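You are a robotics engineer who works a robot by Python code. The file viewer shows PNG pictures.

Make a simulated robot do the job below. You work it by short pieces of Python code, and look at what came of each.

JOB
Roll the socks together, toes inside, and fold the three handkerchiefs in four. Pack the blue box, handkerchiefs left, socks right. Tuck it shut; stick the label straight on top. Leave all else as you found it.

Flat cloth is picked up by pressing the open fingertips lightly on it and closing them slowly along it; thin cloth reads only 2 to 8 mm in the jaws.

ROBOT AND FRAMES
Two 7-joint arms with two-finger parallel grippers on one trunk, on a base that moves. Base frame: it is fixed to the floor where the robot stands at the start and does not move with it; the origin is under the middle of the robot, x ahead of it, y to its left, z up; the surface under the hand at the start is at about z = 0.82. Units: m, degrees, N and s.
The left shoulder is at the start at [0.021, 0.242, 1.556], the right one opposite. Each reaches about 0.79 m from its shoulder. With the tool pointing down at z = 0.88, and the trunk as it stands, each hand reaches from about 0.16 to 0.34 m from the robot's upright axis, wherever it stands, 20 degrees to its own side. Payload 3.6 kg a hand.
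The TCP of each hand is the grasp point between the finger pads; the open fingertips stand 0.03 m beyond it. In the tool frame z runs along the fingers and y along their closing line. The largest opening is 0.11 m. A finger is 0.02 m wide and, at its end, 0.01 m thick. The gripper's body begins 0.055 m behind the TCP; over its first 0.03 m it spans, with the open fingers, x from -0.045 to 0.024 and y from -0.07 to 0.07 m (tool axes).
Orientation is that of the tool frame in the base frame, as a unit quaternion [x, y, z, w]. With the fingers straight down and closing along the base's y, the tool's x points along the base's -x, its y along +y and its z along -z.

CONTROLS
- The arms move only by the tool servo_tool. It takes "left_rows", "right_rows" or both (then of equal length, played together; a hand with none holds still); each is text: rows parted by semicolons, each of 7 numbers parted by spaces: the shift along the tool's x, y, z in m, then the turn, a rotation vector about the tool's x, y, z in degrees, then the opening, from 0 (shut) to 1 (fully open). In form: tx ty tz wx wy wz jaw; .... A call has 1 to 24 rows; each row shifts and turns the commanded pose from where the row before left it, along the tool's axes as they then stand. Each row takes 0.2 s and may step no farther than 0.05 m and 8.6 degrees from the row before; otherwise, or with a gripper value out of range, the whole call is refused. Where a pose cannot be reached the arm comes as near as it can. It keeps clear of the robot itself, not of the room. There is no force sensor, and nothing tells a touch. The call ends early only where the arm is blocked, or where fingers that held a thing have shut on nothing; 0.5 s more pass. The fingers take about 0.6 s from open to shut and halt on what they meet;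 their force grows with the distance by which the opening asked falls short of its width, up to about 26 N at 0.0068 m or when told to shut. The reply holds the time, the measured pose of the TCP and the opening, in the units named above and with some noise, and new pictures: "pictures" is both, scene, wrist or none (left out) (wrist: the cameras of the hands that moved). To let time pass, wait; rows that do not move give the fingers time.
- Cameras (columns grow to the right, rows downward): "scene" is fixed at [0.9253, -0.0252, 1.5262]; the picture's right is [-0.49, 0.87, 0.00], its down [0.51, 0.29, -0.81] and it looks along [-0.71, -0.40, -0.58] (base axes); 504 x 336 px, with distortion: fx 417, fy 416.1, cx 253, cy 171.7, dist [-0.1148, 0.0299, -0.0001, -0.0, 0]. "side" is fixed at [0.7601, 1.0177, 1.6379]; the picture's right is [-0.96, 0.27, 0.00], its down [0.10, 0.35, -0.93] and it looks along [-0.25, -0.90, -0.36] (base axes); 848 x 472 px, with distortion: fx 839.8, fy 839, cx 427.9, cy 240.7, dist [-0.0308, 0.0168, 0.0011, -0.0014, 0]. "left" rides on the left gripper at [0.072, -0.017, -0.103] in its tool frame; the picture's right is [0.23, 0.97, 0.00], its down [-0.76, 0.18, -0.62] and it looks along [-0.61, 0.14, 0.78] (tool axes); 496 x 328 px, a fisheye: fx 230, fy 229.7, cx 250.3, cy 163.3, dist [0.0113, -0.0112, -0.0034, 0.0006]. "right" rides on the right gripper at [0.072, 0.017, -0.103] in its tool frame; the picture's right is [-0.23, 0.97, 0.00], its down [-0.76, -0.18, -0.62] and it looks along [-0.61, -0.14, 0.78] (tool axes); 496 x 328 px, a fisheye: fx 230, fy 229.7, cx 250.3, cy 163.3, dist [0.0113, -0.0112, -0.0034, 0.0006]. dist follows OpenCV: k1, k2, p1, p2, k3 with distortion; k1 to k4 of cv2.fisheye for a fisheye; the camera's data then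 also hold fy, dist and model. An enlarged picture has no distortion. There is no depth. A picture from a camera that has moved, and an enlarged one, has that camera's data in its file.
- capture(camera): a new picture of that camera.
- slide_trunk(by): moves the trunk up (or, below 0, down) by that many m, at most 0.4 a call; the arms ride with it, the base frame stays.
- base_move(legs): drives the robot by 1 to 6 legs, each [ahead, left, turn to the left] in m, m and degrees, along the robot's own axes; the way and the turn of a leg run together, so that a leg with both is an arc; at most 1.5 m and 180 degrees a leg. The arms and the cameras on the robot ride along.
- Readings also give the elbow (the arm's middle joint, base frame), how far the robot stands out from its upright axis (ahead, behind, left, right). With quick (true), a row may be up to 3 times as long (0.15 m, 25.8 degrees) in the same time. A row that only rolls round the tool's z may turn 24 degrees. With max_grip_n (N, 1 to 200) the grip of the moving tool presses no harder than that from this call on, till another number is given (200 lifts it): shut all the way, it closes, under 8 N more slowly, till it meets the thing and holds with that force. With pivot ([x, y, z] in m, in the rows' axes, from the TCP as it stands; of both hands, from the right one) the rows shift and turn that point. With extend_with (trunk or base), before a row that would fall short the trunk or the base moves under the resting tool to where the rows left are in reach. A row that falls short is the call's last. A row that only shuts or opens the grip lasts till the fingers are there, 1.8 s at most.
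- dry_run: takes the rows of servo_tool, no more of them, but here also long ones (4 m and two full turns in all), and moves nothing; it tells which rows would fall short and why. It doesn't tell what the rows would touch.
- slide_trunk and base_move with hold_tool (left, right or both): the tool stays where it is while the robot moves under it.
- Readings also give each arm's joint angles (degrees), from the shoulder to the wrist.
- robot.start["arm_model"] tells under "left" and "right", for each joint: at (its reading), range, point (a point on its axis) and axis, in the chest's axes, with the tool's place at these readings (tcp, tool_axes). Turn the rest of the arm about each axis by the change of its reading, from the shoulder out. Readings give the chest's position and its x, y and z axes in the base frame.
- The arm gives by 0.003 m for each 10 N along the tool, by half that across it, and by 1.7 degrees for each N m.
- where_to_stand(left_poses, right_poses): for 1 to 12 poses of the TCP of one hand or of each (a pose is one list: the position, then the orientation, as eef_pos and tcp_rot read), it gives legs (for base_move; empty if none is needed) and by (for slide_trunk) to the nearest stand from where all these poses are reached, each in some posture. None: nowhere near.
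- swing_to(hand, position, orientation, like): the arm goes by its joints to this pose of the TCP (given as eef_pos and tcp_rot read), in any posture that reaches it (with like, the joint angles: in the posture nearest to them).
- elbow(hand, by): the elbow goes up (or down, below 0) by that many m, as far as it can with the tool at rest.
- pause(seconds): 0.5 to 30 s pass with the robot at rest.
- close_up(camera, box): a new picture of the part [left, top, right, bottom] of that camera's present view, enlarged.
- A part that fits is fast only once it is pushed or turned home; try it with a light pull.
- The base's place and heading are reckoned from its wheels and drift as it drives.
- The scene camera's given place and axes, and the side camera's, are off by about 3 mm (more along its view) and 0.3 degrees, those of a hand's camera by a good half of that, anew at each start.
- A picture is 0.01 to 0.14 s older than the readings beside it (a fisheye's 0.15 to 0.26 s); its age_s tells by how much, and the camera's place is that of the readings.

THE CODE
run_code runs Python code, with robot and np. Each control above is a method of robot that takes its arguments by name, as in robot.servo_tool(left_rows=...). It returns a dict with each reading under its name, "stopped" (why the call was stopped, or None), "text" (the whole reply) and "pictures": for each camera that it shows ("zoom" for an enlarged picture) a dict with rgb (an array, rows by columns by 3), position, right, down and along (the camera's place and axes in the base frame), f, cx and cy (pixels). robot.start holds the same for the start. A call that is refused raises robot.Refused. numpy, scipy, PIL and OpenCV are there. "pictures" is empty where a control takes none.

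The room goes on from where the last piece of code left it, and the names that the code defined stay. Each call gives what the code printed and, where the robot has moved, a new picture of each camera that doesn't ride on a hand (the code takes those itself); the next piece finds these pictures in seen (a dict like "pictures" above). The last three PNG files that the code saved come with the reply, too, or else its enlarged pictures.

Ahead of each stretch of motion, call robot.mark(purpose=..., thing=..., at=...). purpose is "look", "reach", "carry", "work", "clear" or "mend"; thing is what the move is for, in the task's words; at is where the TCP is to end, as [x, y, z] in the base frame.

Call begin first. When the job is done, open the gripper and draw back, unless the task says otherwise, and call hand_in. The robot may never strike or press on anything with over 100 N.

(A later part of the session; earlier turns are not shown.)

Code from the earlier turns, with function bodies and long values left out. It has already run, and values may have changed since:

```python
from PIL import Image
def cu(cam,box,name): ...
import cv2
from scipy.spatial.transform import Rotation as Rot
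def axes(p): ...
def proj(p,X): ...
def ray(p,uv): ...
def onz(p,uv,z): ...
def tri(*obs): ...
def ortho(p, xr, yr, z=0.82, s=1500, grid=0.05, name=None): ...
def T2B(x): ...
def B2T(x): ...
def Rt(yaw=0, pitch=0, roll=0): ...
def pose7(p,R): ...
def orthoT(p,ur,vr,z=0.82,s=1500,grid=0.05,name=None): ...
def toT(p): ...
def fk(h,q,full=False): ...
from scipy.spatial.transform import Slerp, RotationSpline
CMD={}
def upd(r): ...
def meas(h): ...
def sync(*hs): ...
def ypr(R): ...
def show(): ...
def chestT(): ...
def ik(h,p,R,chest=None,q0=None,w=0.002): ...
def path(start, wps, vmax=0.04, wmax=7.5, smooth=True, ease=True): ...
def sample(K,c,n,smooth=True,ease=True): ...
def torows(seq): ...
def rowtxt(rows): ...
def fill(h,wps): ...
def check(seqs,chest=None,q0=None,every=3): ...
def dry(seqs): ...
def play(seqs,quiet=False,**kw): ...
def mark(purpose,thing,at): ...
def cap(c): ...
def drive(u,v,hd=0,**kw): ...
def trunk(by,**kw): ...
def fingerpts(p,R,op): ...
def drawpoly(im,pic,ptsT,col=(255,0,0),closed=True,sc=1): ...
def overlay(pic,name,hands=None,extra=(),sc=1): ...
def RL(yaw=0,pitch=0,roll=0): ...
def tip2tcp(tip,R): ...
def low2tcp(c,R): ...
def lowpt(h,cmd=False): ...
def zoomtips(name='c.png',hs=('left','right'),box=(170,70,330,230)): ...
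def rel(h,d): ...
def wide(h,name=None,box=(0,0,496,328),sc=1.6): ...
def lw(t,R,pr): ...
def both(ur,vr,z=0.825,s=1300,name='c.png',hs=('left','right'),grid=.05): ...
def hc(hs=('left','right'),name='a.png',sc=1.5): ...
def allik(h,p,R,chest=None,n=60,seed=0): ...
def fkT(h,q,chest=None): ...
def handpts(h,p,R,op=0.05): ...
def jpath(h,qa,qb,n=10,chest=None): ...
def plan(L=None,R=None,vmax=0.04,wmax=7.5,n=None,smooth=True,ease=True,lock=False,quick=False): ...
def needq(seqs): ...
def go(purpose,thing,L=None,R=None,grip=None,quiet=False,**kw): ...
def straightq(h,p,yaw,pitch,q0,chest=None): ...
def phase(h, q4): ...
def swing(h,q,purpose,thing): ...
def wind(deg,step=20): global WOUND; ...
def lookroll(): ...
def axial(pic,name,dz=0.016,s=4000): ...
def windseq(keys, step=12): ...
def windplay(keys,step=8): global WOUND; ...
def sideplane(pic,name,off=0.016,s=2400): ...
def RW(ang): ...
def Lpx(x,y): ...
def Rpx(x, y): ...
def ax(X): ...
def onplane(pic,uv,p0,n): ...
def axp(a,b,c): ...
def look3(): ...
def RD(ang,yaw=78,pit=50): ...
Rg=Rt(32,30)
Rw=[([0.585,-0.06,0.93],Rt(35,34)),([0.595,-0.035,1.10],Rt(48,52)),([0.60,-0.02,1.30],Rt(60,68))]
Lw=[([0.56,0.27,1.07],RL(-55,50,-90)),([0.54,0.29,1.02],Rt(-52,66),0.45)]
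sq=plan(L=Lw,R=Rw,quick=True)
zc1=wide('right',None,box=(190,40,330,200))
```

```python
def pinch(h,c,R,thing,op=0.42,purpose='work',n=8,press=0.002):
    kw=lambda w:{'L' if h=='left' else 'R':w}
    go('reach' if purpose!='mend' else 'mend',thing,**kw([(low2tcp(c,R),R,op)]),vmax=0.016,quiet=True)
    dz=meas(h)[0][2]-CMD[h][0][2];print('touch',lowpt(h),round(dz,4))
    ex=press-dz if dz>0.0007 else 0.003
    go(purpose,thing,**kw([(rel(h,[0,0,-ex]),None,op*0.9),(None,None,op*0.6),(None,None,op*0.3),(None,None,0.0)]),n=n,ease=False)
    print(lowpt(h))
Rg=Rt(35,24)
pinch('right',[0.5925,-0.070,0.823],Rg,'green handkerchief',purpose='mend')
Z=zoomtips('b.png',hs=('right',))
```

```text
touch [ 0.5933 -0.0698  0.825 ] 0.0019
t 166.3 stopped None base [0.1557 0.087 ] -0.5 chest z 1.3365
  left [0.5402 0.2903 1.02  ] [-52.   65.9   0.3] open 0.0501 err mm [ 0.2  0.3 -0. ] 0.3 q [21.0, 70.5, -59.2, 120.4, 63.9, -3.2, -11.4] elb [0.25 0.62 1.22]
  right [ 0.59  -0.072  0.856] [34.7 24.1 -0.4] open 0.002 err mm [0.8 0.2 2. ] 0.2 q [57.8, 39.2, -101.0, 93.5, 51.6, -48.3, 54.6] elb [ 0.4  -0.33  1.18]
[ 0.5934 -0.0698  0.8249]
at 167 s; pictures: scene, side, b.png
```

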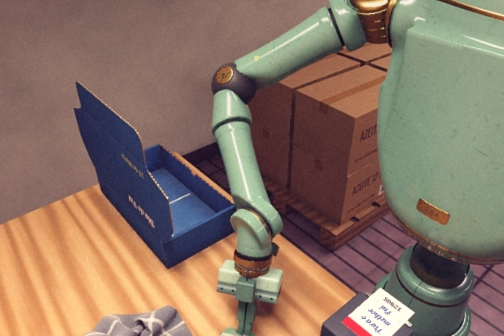

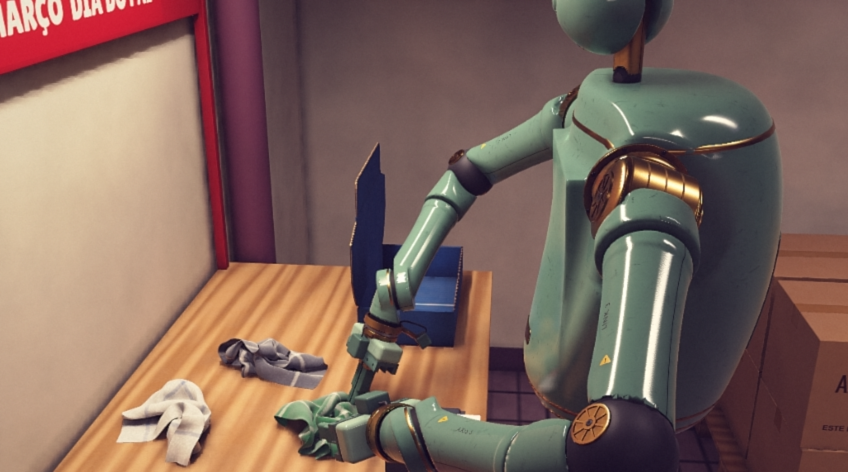

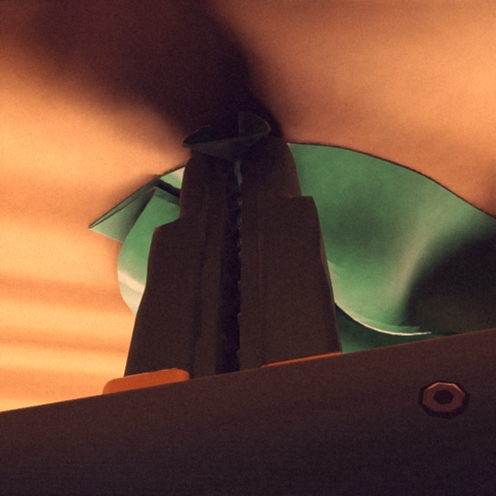

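```python
Rw=[([0.59,-0.06,0.93],Rt(37,30)),([0.597,-0.035,1.10],Rt(48,50)),([0.60,-0.02,1.30],Rt(60,66))]
go('work','green handkerchief',R=Rw,vmax=0.032)
Pp=hc()
zs1=cu('side',[230,130,450,440],'b.png');zs2=cu('scene',[190,110,400,336],'c.png')
```

```text
t 172.6 stopped None base [0.1557 0.087 ] -0.5 chest z 1.336
  left [0.5403 0.29   1.02  ] [-52.   65.9   0.3] open 0.0501 err mm [ 0.3 -0.  -0. ] 0.3 q [20.9, 70.6, -59.0, 120.5, 63.9, -3.3, -11.3] elb [0.25 0.62 1.22]
  right [ 0.6005 -0.0201  1.3002] [60. 66. -0.] open 0.0019 err mm [ 0.5 -0.1  0.2] 0.0 q [95.6, 62.2, -84.7, 126.3, 96.9, -34.4, 17.1] elb [ 0.36 -0.42  1.35]
at 176 s; pictures: scene, side, a.png, b.png, c.png
```

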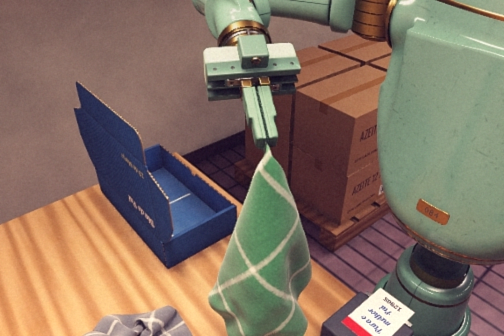

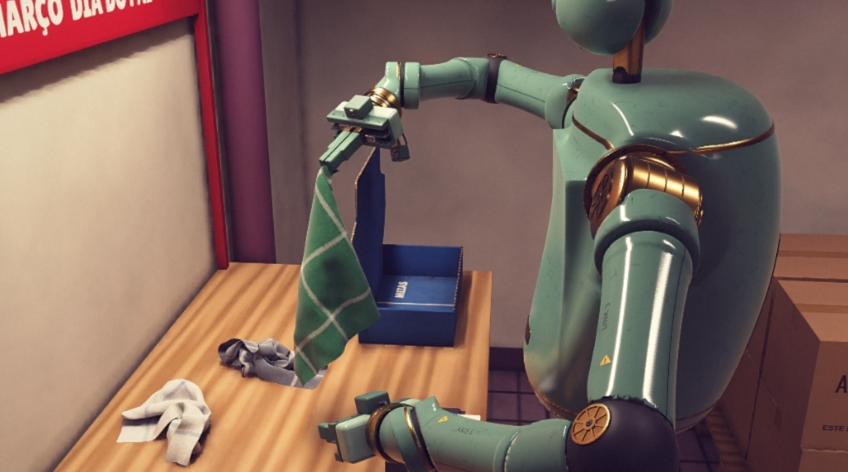

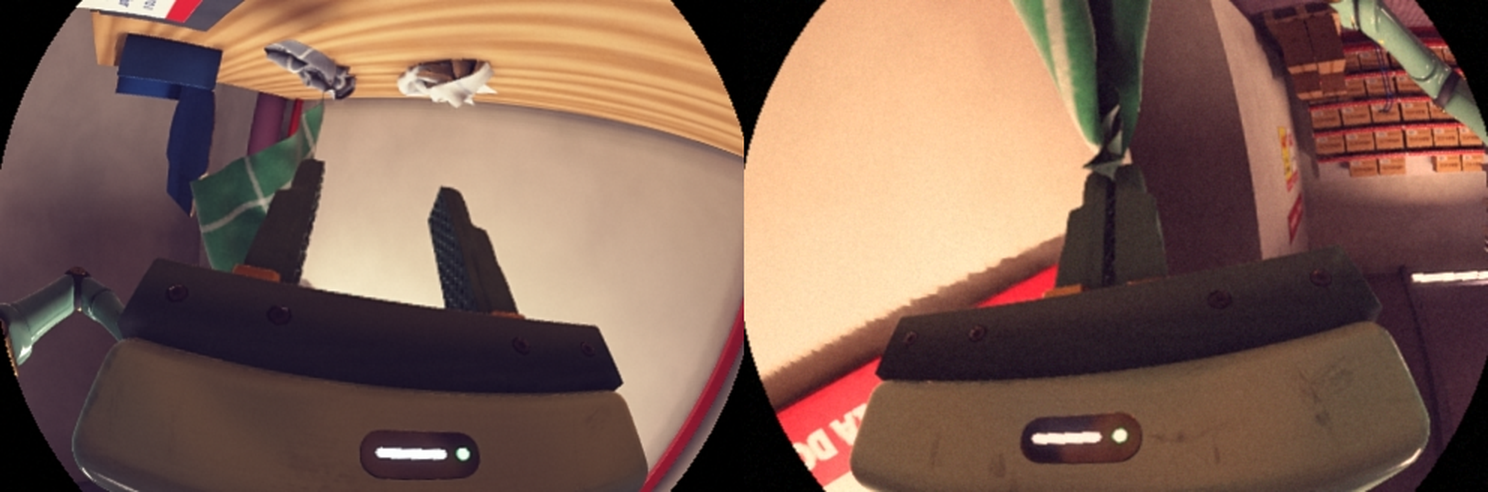

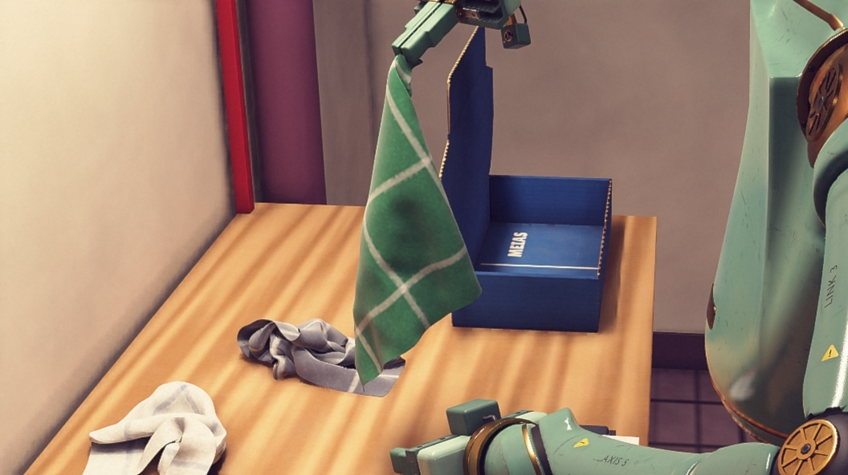

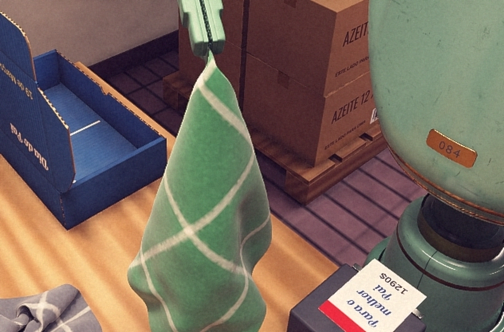

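```python
zs1=cu('side',[270,230,410,400],'a.png')
zl1=wide('left','b.png',box=(100,50,240,200))
zs2=cu('scene',[200,220,330,336],'c.png')
```

```text
at 177 s; pictures: a.png, b.png, c.png
```

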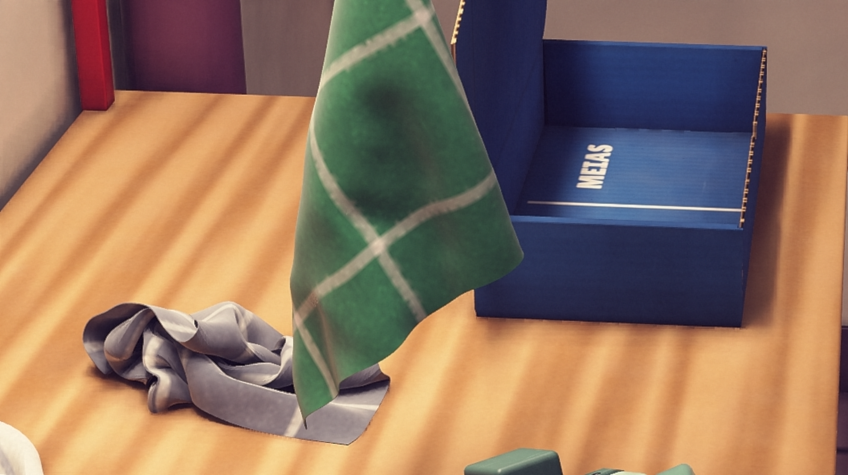

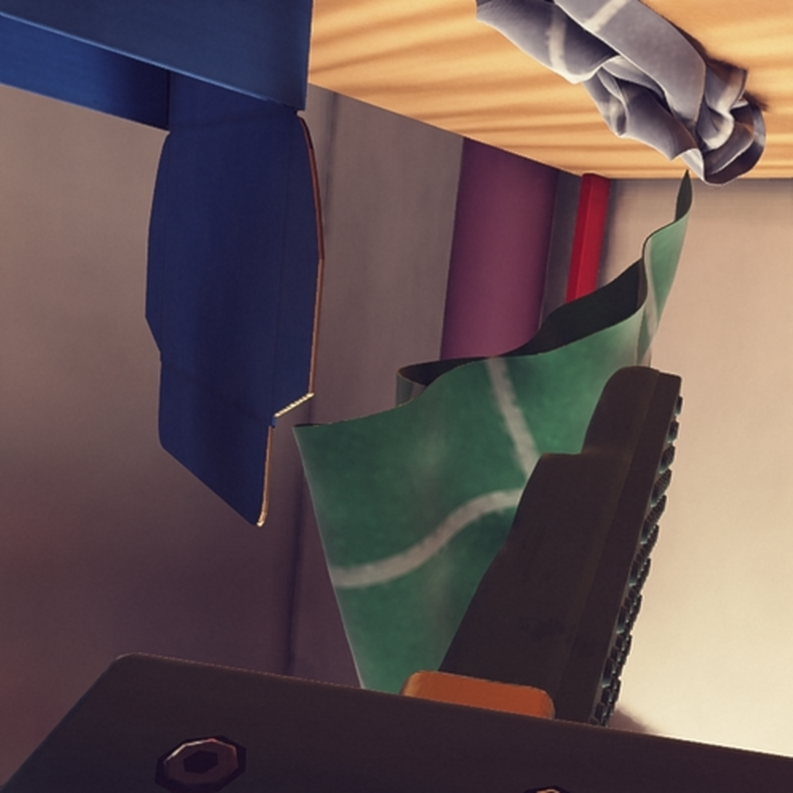

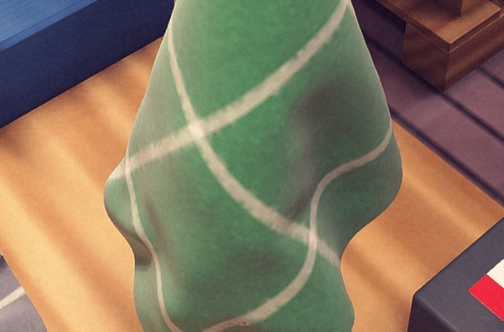

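```python
za_=cu('side',[300,135,360,185],'a.png');zb_=cu('scene',[240,115,300,160],'b.png')
overlay(za_,'a.png');overlay(zb_,'b.png',sc=2)
for n,a,b in [('side corner',(523,257),(294,426)),('bottom',(305,428),(688,170)),('stripe on upper edge',(497,180),(331,578)),('stripe on lower edge',(420,318),(494,358))]:
    X,e=tri((zs1,a),(zl1,(b[0]/1.6,b[1]/1.6)));print(n,B2T(X),e)
p,R_=meas('right');print(p+0.03*R_[:,2])
```

```text
side corner [0.5397 0.0494 1.0446] [0.0042, 0.0042]
bottom [0.6642 0.0584 0.9348] [0.0011, 0.0011]
stripe on upper edge [0.5528 0.0524 1.0928] [0.0045, 0.0045]
stripe on lower edge [0.5943 0.0669 1.013 ] [0.0026, 0.0026]
[0.6142 0.0036 1.288 ]
at 177 s; pictures: a.png, b.png
```

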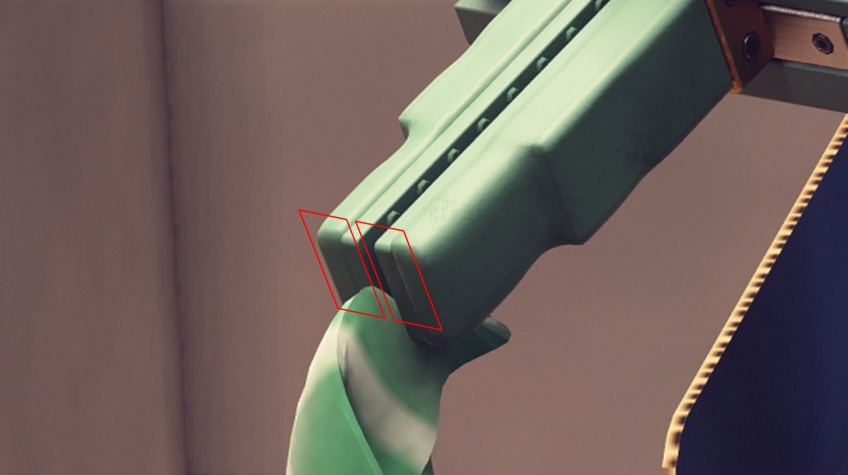

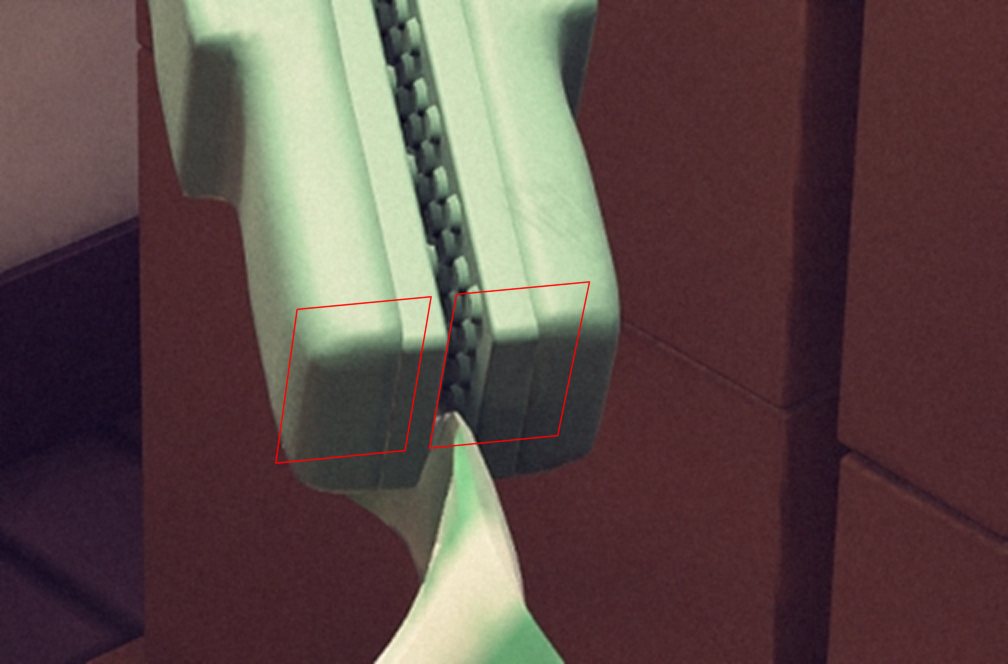

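```python
for n,a,b in [('side corner',(523,257),(402,186)),('stripe on upper edge',(497,180),(393,128))]:
    X,e=tri((zs1,a),(zs2,b));print(n,B2T(X),e)
RRh=Rt(6,60);RLh=Rt(-47,64)
Rw=[(tip2tcp([0.625,0.03,1.285],RRh),RRh)]
Lw=[(tip2tcp([0.565,0.185,1.06],RLh),RLh,0.42)]
sq=plan(L=Lw,R=Rw,wmax=5);qq=check(sq,every=4);dry(sq)
```

```text
side corner [0.5414 0.0507 1.0393] [0.0086, 0.0086]
stripe on upper edge [0.5531 0.0486 1.0872] [0.006, 0.006]
left 0 [0.54 0.29 1.02] [ 21.  70. -59. 120.  64.  -3. -11.] 0.0001 [0.25 0.62 1.22]
left 4 [0.542 0.263 1.037] [  7.  62. -40. 125.  54. -19.   3.] 0.0 [0.23 0.6  1.17]
left 8 [0.545 0.232 1.056] [  6.  53. -34. 130.  48. -34.  14.] 0.0 [0.23 0.57 1.14]
left 12 [0.547 0.205 1.073] [  8.  46. -34. 133.  45. -46.  21.] 0.0 [0.24 0.55 1.11]
left worst 0.0002
right 0 [ 0.6  -0.02  1.3 ] [ 96.  62. -85. 126.  97. -35.  17.] 0.0 [ 0.36 -0.42  1.35]
right 4 [ 0.6   -0.005  1.3  ] [ 97.  56. -84. 134.  67. -54.  67.] 0.0 [ 0.39 -0.4   1.35]
right 8 [0.599 0.012 1.3  ] [101.  43. -86. 137.  67. -88. 105.] 0.0001 [ 0.44 -0.34  1.37]
right 12 [0.599 0.027 1.3  ] [ 109.   29.  -92.  132.   82. -114.  135.] 0.0 [ 0.47 -0.28  1.41]
right worst 0.0001
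DRY: every row is in reach
at 177 s; pictures: scene, side
```

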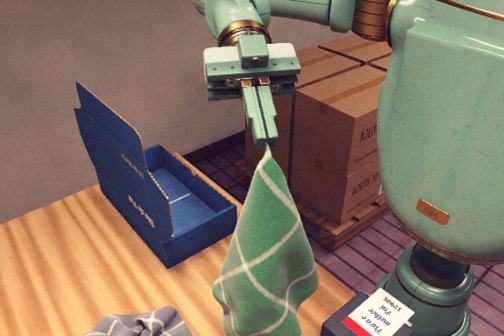

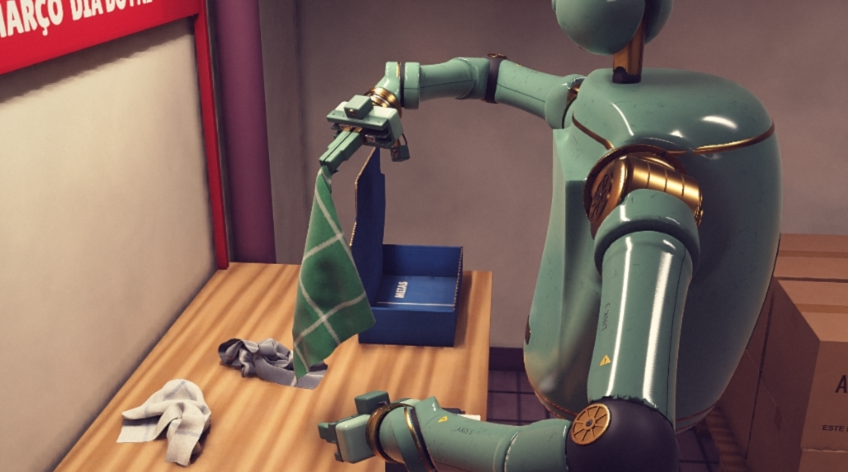

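```python
go('reach','green handkerchief',L=Lw,R=Rw,wmax=4.5)
r=robot.pause(seconds=3);upd(r)
Pp=hc(hs=('left',))
zl1=wide('left','b.png',box=(170,20,350,200));zs1=cu('side',[270,250,400,400],'c.png')
```

```text
t 180.5 stopped None base [0.1557 0.087 ] -0.5 chest z 1.3362
  left [0.5466 0.2047 1.0736] [-47.3  64.1   0.1] open 0.0471 err mm [-0.1 -0.   0.4] 0.4 q [8.0, 46.4, -33.8, 132.7, 45.7, -45.8, 20.7] elb [0.24 0.55 1.11]
  right [0.5993 0.0278 1.3003] [ 5.9 60.1 -0.1] open 0.0018 err mm [0.2 0.5 0.3] 0.2 q [109.2, 28.4, -92.4, 132.2, 82.2, -113.6, 135.3] elb [ 0.47 -0.28  1.42]
at 186 s; pictures: scene, side, a.png, b.png, c.png
```

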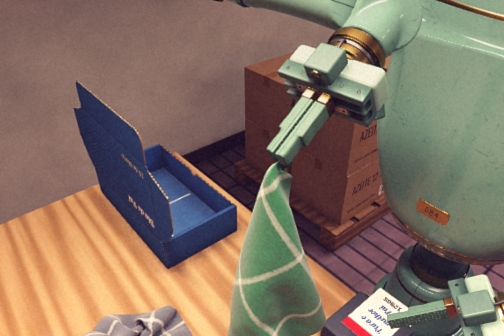

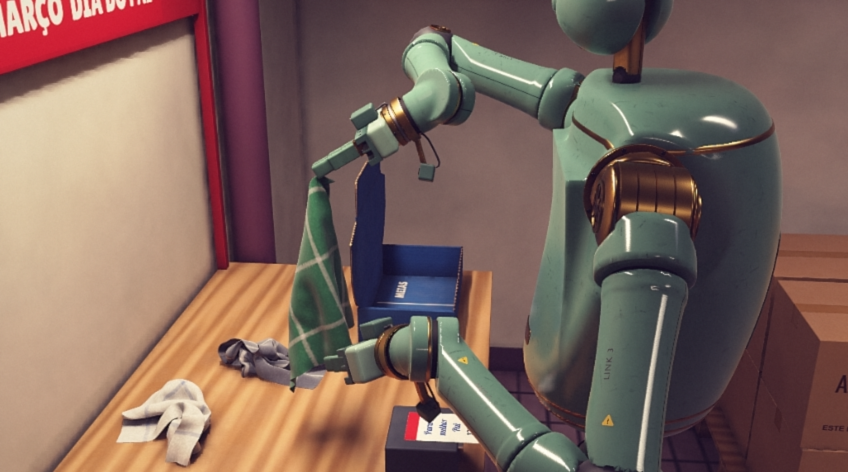

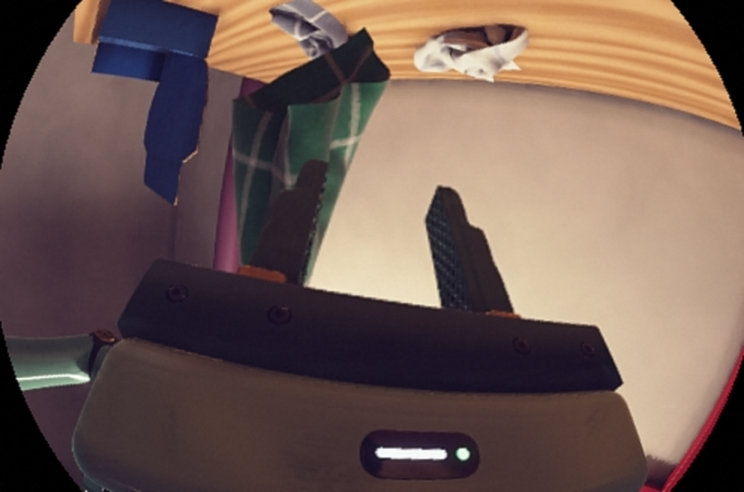

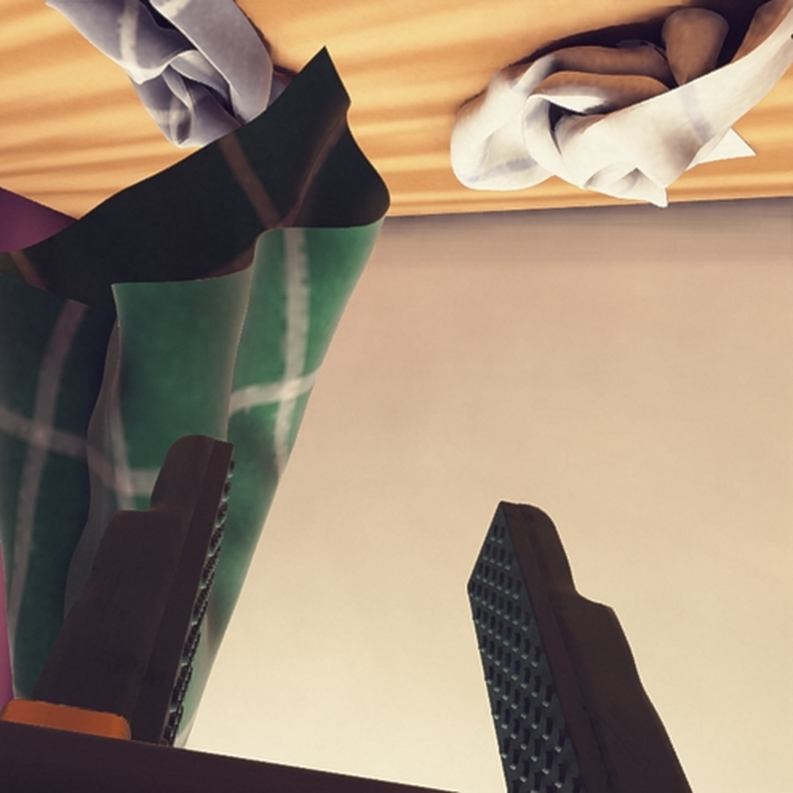

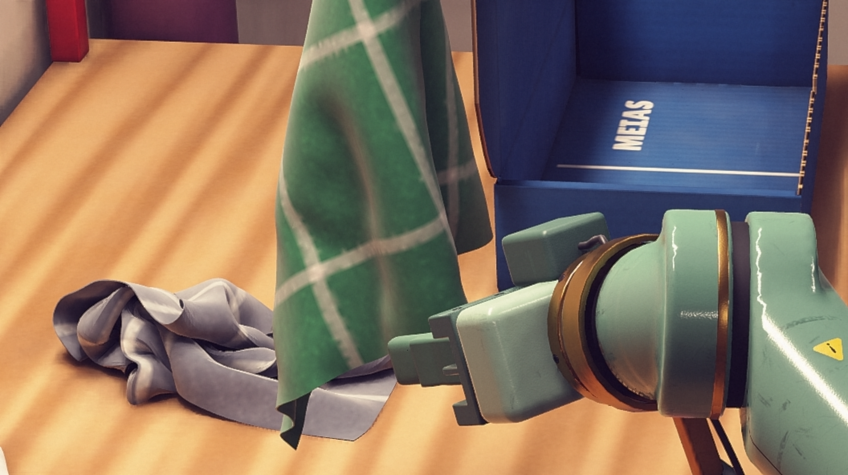

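```python
def tt(*o):
    X,e=tri(*o);return B2T(X),e
def s16(x,y): return (x/1.6,y/1.6)
print('corner',tt((zs1,(467,303)),(zl1,s16(113,284))))
print('stripe up',tt((zs1,(443,226)),(zl1,s16(100,470))))
print('stripe low',tt((zs1,(357,366)),(zl1,s16(293,228))))
def onsphere(pic,uv,c,r):
    d=B2T(ray(pic,uv)[0]);o=B2T(pic['position'])-c;b=o@d;D=b*b-(o@o-r*r)
    return [c+o+d*(-b+s*np.sqrt(max(D,0))) for s in(-1,1)]
gp=lowpt('right');print(gp,onsphere(zl1,s16(113,284),gp,0.255))
ims=[]
for i in range(3):
    r=robot.close_up(camera='left',box=[140,20,320,200]);ims.append(r['pictures']['zoom']['rgb']);print(r.get('t'))
Image.fromarray(np.hstack(ims)).save('a.png')
```

```text
corner (array([0.5736, 0.0844, 1.0205]), [0.001, 0.001])
stripe up (array([0.5808, 0.0849, 1.0652]), [0.0028, 0.0028])
stripe low (array([0.6274, 0.0895, 0.988 ]), [0.0007, 0.0007])
[0.6208 0.0296 1.2777] [array([0.5924, 0.0555, 1.015 ]), array([0.5924, 0.0555, 1.015 ])]
None
None
None
at 188 s; pictures: a.png
```

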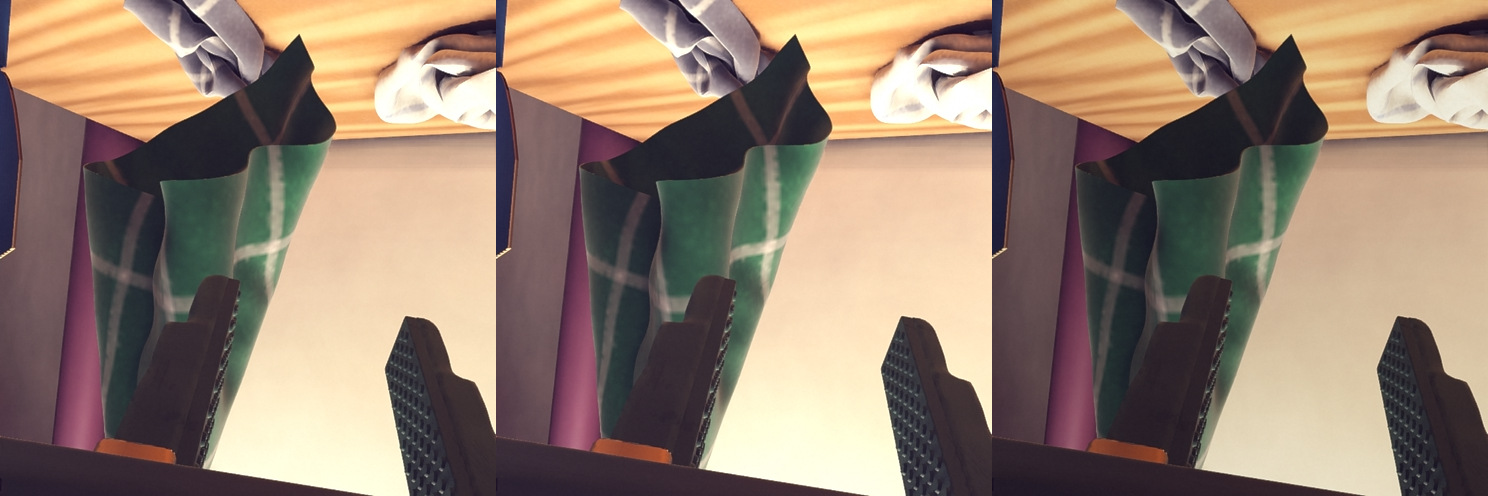

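```python
def gam(im,g=0.5): return np.clip((im/255.)**g*255,0,255).astype(np.uint8)
z=robot.close_up(camera='left',box=[148,40,228,140])['pictures']['zoom']
Image.fromarray(gam(z['rgb'],.45)).resize((992,992),Image.LANCZOS).save('a.png')
w=wide('right');Image.fromarray(gam(w['rgb'][:250,120:370][::-1,::-1],.6)).resize((900,900),Image.LANCZOS).save('b.png')
zq=cu('side',[300,280,380,350],'c.png')
```

```text
at 188 s; pictures: a.png, b.png, c.png
```

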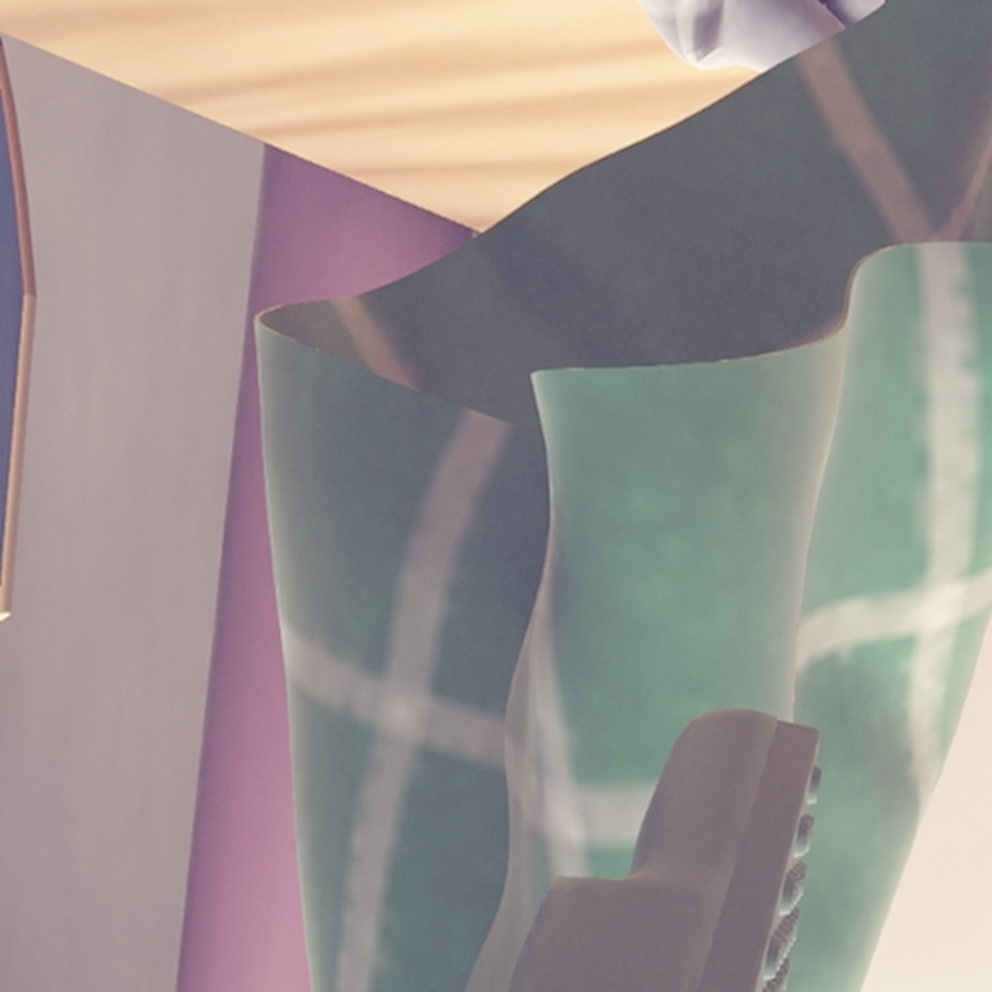

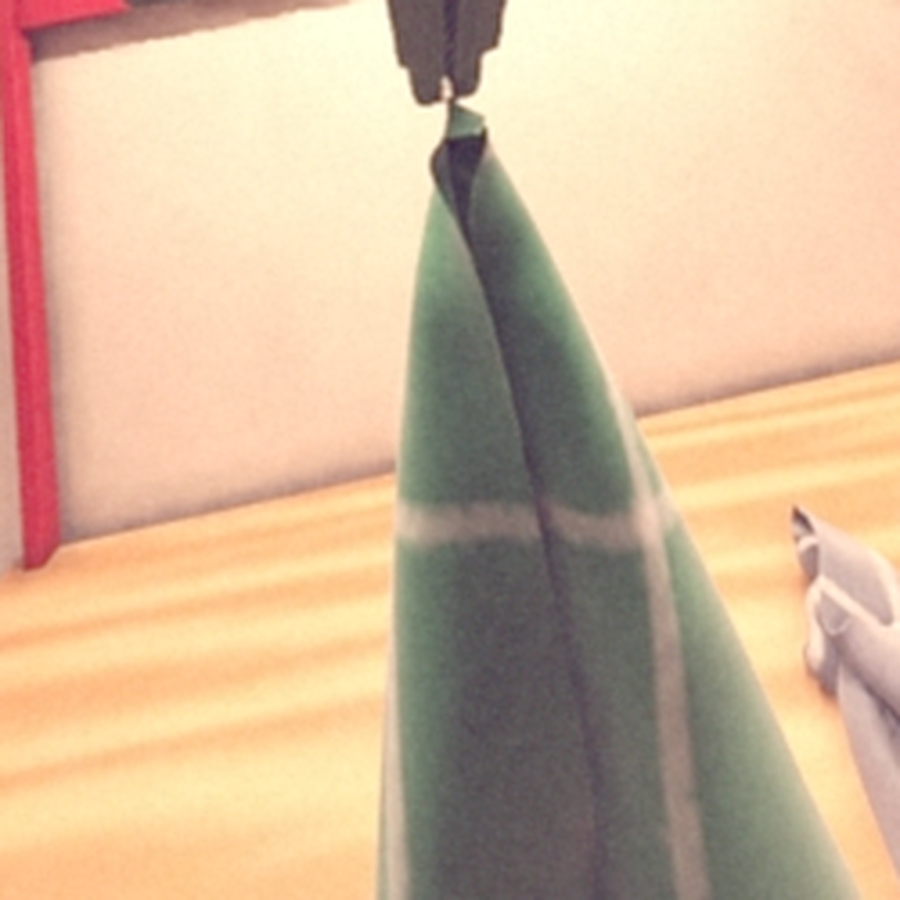

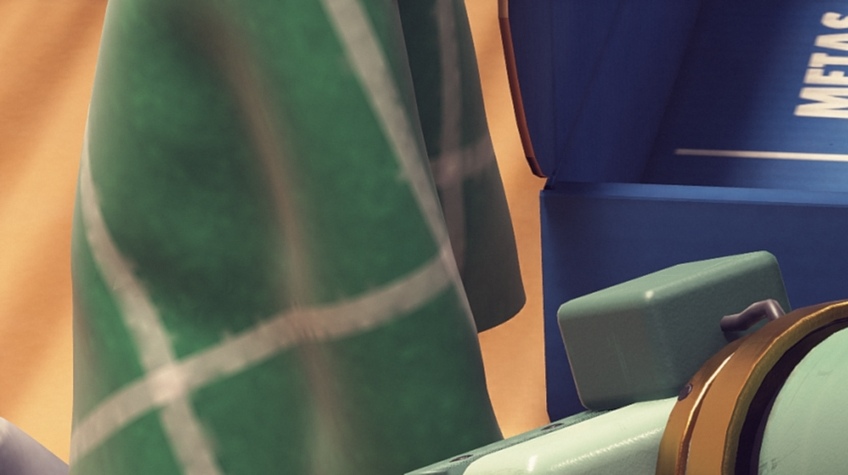

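```python
bul=np.array([0.575,0.084,1.022]);RLg=Rt(-42,75)
zl1a=zl1
go('reach','green handkerchief',L=[(tip2tcp(bul+[0,0,0.004]-0.025*RLg[:,2],RLg),RLg,0.55)],vmax=0.025)
zl2=wide('left','b.png',box=(170,40,330,200));zq=cu('side',[300,290,380,370],'c.png')
```

```text
t 189.0 stopped None base [0.1557 0.087 ] -0.5 chest z 1.3362
  left [0.5351 0.119  1.0403] [-42.1  75.1   0.3] open 0.0591 err mm [-0.4 -0.6  0.1] 0.3 q [-2.7, 23.3, -37.2, 124.7, 17.9, -35.2, 15.3] elb [0.19 0.44 1.04]
  right [0.5992 0.0274 1.3005] [ 6.  60.2 -0.2] open 0.0017 err mm [0.  0.1 0.5] 0.3 q [109.2, 28.5, -92.4, 132.2, 82.1, -113.4, 135.1] elb [ 0.47 -0.28  1.42]
at 189 s; pictures: scene, side, b.png, c.png
```

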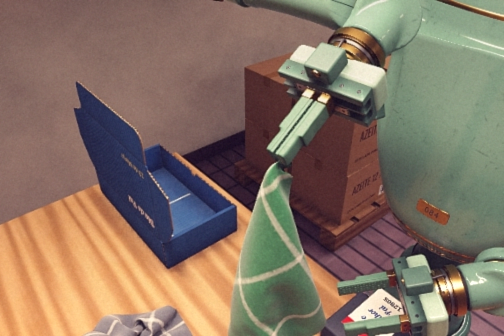

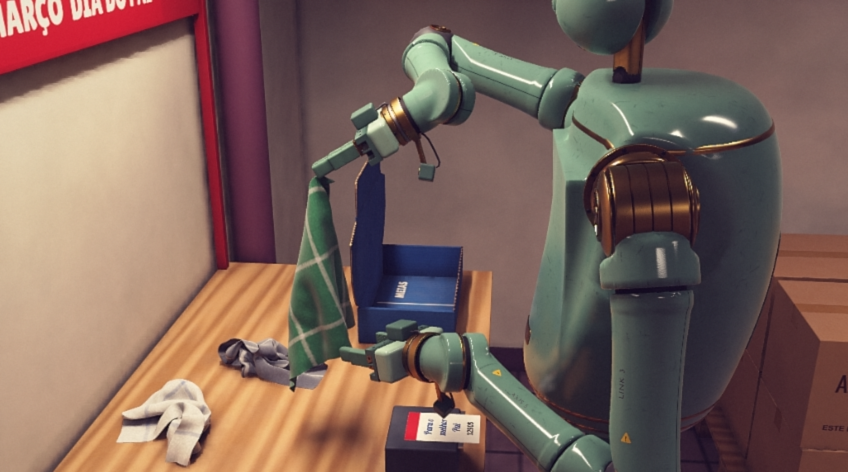

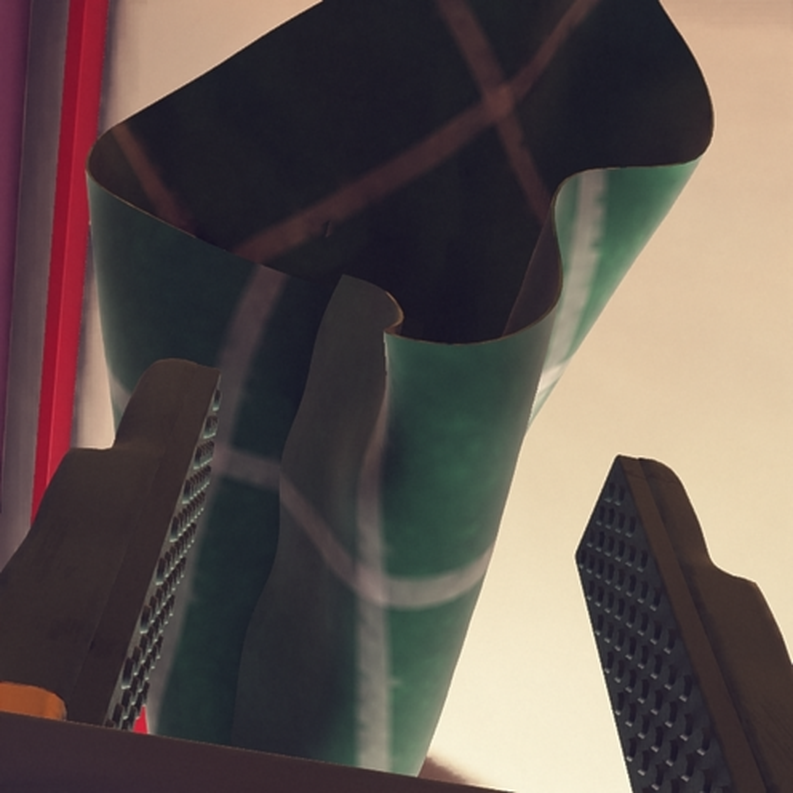

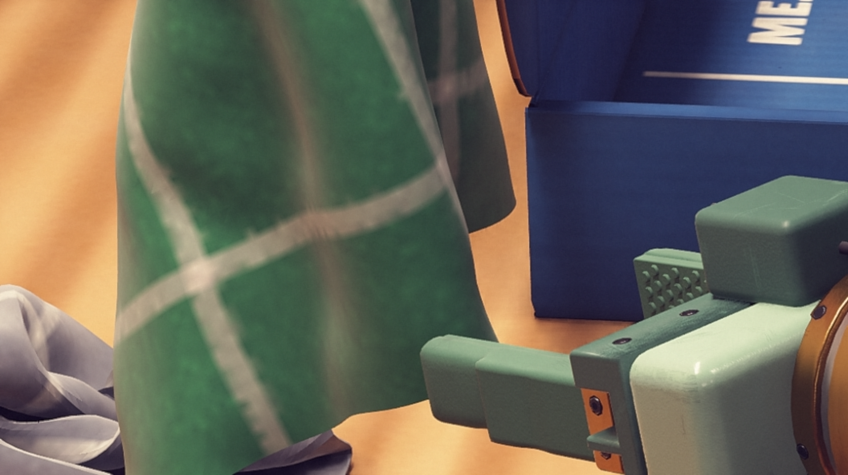

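```python
A,e=tt((zl1a,s16(113,284)),(zl2,s16(387,337)));print(A,e)
print(tt((zl1a,s16(293,228)),(zl2,s16(594,169))))
p,R_=meas('left');print('in tool frame from tips',R_.T@(A-p)-[0,0,0.03])
for uv in [(470,343),(560,300),(343,274)]:
    for zz in (1.02,1.01): 
        X=B2T(onz(zl2,s16(*uv),zz));print(uv,zz,R_.T@(X-p)-[0,0,0.03])
```

```text
[0.5788 0.0768 1.019 ] [0.0006, 0.0006]
(array([0.6423, 0.0726, 0.9827]), [0.0003, 0.0003])
in tool frame from tips [ 0.005  -0.002   0.0341]
(470, 343) 1.02 [-0.0017  0.016   0.0559]
(470, 343) 1.01 [ 0.0304  0.0018 -0.0265]
(560, 300) 1.02 [-0.0558  0.0821  0.261 ]
(560, 300) 1.01 [-0.0001  0.039   0.089 ]
(343, 274) 1.02 [-0.0268 -0.0089  0.15  ]
(343, 274) 1.01 [ 0.0163 -0.0122  0.0265]
at 189 s; pictures: none, as the robot has not moved
```

```python
p,R_=CMD['left'];pg=p+R_@[-0.005,0.003,0.058]
go('reach','green handkerchief',L=[(pg,None,0.55)],vmax=0.018,quiet=True)
go('work','green handkerchief',L=[(None,None,0.0)],n=5,ease=False)
zl2=wide('left','b.png',box=(170,40,330,200));zq=cu('side',[280,290,380,380],'c.png')
```

```text
t 194.5 stopped None base [0.1557 0.087 ] -0.5 chest z 1.3362
  left [0.5798 0.0832 1.03  ] [-42.1  75.3   0.1] open 0.0023 err mm [-0.3 -0.2 -0.1] 0.4 q [5.7, 16.5, -39.9, 113.6, 18.3, -34.2, 14.1] elb [0.23 0.4  1.03]
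  right [0.5993 0.0273 1.3004] [ 5.9 60.1 -0.1] open 0.0017 err mm [0.1 0.  0.4] 0.2 q [109.1, 28.5, -92.4, 132.2, 82.1, -113.4, 135.1] elb [ 0.47 -0.28  1.42]
at 195 s; pictures: scene, side, b.png, c.png
```

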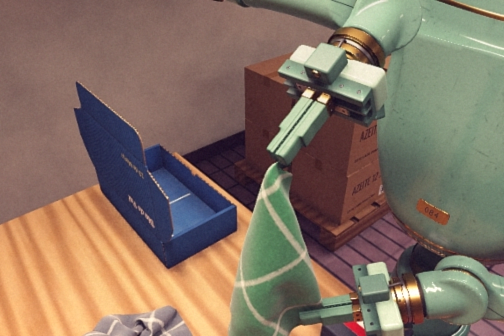

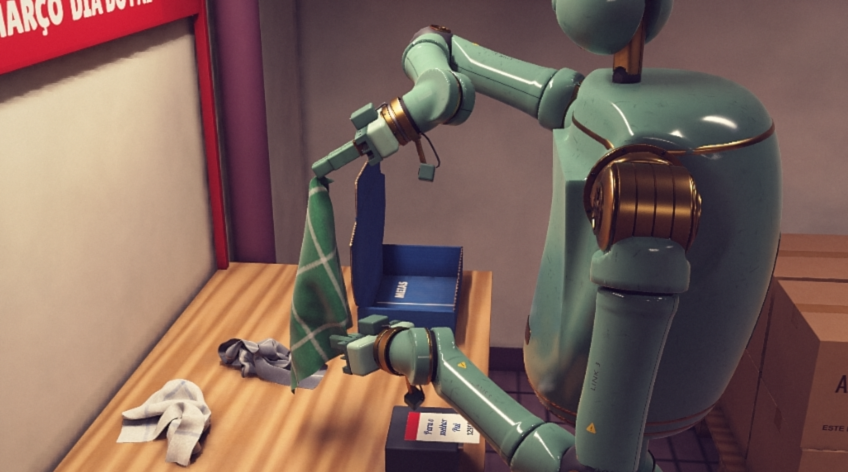

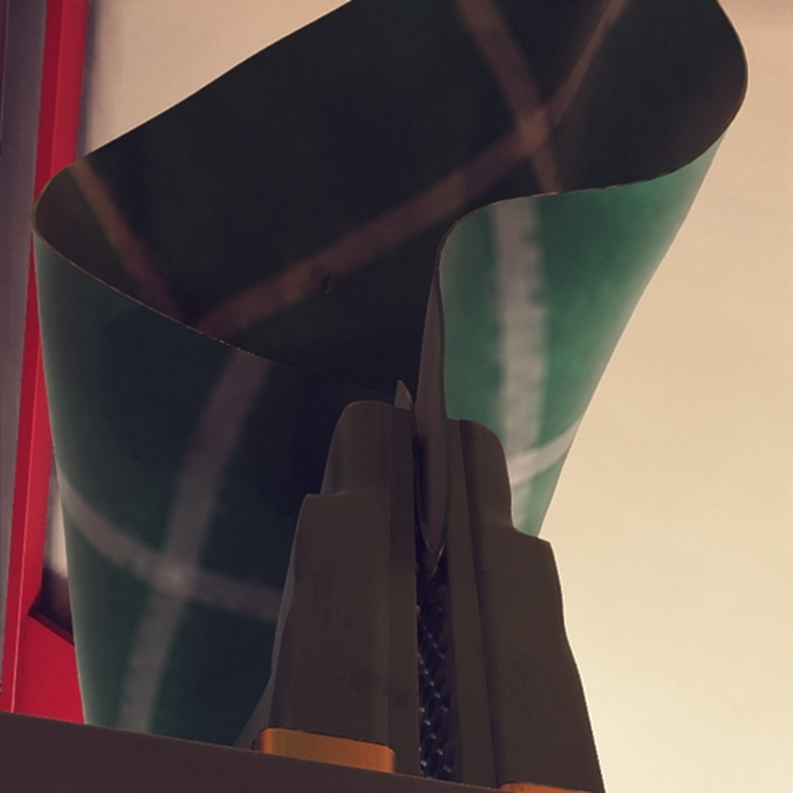

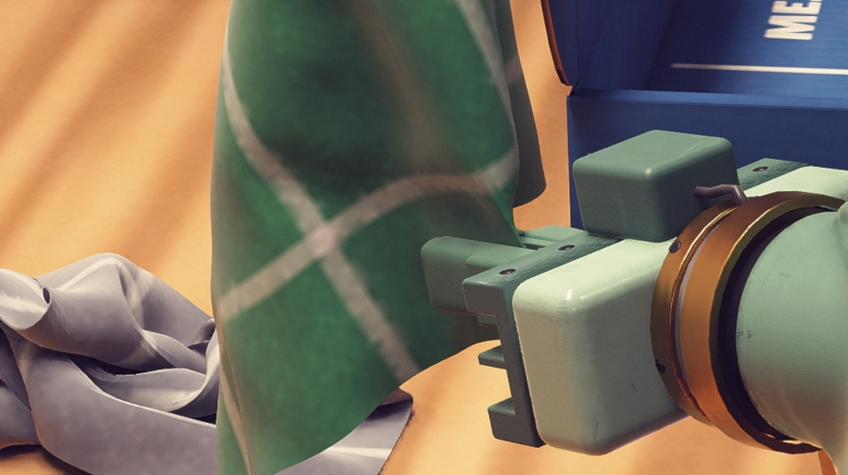

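```python
def lean(R,a): return Rot.from_euler('y',-a,degrees=True).as_matrix()@R
GO={'right':np.array([0.009,0,0.03]),'left':np.array([-0.01,0,0.018])}
def gpt(h,cmd=True):
    p,R_=CMD[h] if cmd else meas(h);return p+R_@GO[h]
def g2t(h,g,R_): return np.array(g,float)-R_@GO[h]
def slerpR(a,b,t): return Slerp([0,1],Rot.from_matrix([a,b]))(t).as_matrix()
def spread(gR1,dvec1,RR1,RL1,n=6,sag=0.008):
    gR0=gpt('right');d0=gpt('left')-gR0;L=[];R=[];d1=np.array(dvec1,float)
    for t in np.linspace(0,1,n+1)[1:]:
        a=d0/np.linalg.norm(d0);b=d1/np.linalg.norm(d1);om=np.arccos(np.clip(a@b,-1,1))
        dr=(np.sin((1-t)*om)*a+np.sin(t*om)*b)/np.sin(om)
        dist=np.linalg.norm(d0)*(1-t)+np.linalg.norm(d1)*t-sag*np.sin(np.pi*t)
        m0=gR0+d0/2;m1=np.array(gR1)+d1/2;m=m0+(m1-m0)*t
        Ra=slerpR(CMD['right'][1],RR1,t);Rb=slerpR(CMD['left'][1],RL1,t)
        R.append((g2t('right',m-dr*dist/2,Ra),Ra));L.append((g2t('left',m+dr*dist/2,Rb),Rb))
    return L,R
print(gpt('left'),gpt('right'),np.linalg.norm(gpt('left')-gpt('right')))
RR1=lean(Rt(90,15),25);RL1=lean(Rt(-90,15),25)
Lw,Rw=spread([0.62,-0.07,1.19],[0,0.237,-0.038],RR1,RL1)
sq=plan(L=Lw,R=Rw,wmax=5.5,vmax=0.03,lock=True);qq=check(sq,every=4);dry(sq)
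```

```text
[0.595  0.0701 1.0351] [0.6205 0.0295 1.2772] 0.24684700969018217
left 0 [0.58  0.083 1.03 ] [  6.  16. -40. 114.  19. -35.  14.] 0.0001 [0.24 0.4  1.03]
left 4 [0.586 0.116 1.05 ] [ 16.  27. -43. 120.  34. -52.  15.] 0.0 [0.29 0.45 1.06]
left 8 [0.595 0.147 1.081] [ 31.  34. -47. 124.  53. -72.  14.] 0.0 [0.34 0.49 1.11]
left 12 [0.603 0.168 1.118] [ 46.  36. -51. 124.  72. -92.  14.] 0.0 [0.39 0.49 1.15]
left 16 [0.613 0.181 1.16 ] [  62.   34.  -57.  120.   91. -111.   15.] 0.0 [0.44 0.48 1.21]
left 17 [0.614 0.181 1.165] [  64.   33.  -58.  119.   93. -113.   15.] 0.0 [0.45 0.48 1.22]
left worst 0.0001
right 0 [0.599 0.027 1.3  ] [ 109.   29.  -92.  132.   82. -113.  135.] 0.0 [ 0.47 -0.28  1.42]
right 4 [ 0.602 -0.004  1.292] [105.  40. -88. 134.  79. -98. 101.] 0.0001 [ 0.44 -0.33  1.39]
right 8 [ 0.604 -0.034  1.275] [103.  49. -87. 133.  84. -85.  65.] 0.0 [ 0.41 -0.37  1.38]
right 12 [ 0.606 -0.056  1.252] [102.  53. -87. 128.  94. -80.  32.] 0.0 [ 0.4  -0.38  1.37]
right 16 [ 0.607 -0.068  1.222] [100.  52. -89. 123. 103. -83.   7.] 0.0 [ 0.4  -0.38  1.36]
right 17 [ 0.607 -0.069  1.218] [100.  52. -89. 122. 103. -84.   4.] 0.0002 [ 0.41 -0.38  1.36]
right worst 0.0002
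DRY: every row is in reach
at 195 s; pictures: scene, side
```

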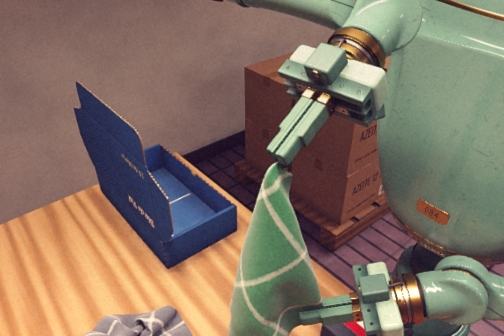

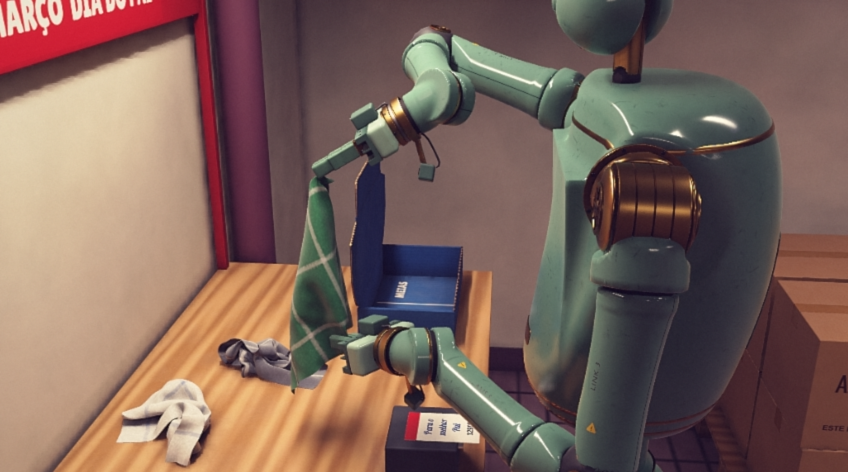

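```python
go('work','green handkerchief',L=Lw,R=Rw,wmax=5.5,vmax=0.03,lock=True)
def front(pic,u,vr,zr,s=1500,name=None,grid=0.05):
    vs=vr[1]-(np.arange(int((vr[1]-vr[0])*s))+.5)/s;zs=zr[1]-(np.arange(int((zr[1]-zr[0])*s))+.5)/s
    X=np.stack([np.full((len(zs),len(vs)),u),np.repeat(vs[None],len(zs),0),np.repeat(zs[:,None],len(vs),1)],-1)
    uv=proj(pic,T2B(X)).astype(np.float32);im=cv2.remap(pic['rgb'],uv[...,0],uv[...,1],cv2.INTER_CUBIC)
    for t in np.arange(np.ceil(vr[0]/grid)*grid,vr[1],grid):
        x=int((vr[1]-t)*s);cv2.line(im,(x,0),(x,im.shape[0]),(0,255,255),1);cv2.putText(im,f'{t:.2f}',(x+2,12),0,.4,(0,255,255),1)
    for t in np.arange(np.ceil(zr[0]/grid)*grid,zr[1],grid):
        y=int((zr[1]-t)*s);cv2.line(im,(0,y),(im.shape[1],y),(0,255,255),1);cv2.putText(im,f'{t:.2f}',(2,y-2),0,.4,(0,255,255),1)
    if name: Image.fromarray(im).save(name)
    return im
Wl=wide('left');Wr=wide('right')
Image.fromarray(np.hstack([gam(Wl['rgb'][:300,100:400][::-1,::-1],.7),gam(Wr['rgb'][:300,100:400][::-1,::-1],.7)])).resize((1400,700),Image.LANCZOS).save('a.png')
zs2=cu('scene',[170,130,440,336],'b.png');zq=cu('side',[270,200,400,440],'c.png')
```

```text
t 199.3 stopped None base [0.1557 0.087 ] -0.5 chest z 1.3371
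  left [0.6141 0.1816 1.1661] [-32.6  29.   60.8] open 0.0023 err mm [0.4 0.3 0.7] 0.2 q [64.7, 33.8, -58.0, 119.2, 93.2, -112.2, 14.9] elb [0.45 0.48 1.22]
  right [ 0.6068 -0.0689  1.2183] [ 32.3  28.8 -61.3] open 0.0016 err mm [-0.   0.1 -0.1] 0.3 q [100.2, 51.5, -89.1, 122.3, 103.5, -84.1, 3.9] elb [ 0.41 -0.38  1.37]
at 200 s; pictures: scene, side, a.png, b.png, c.png
```

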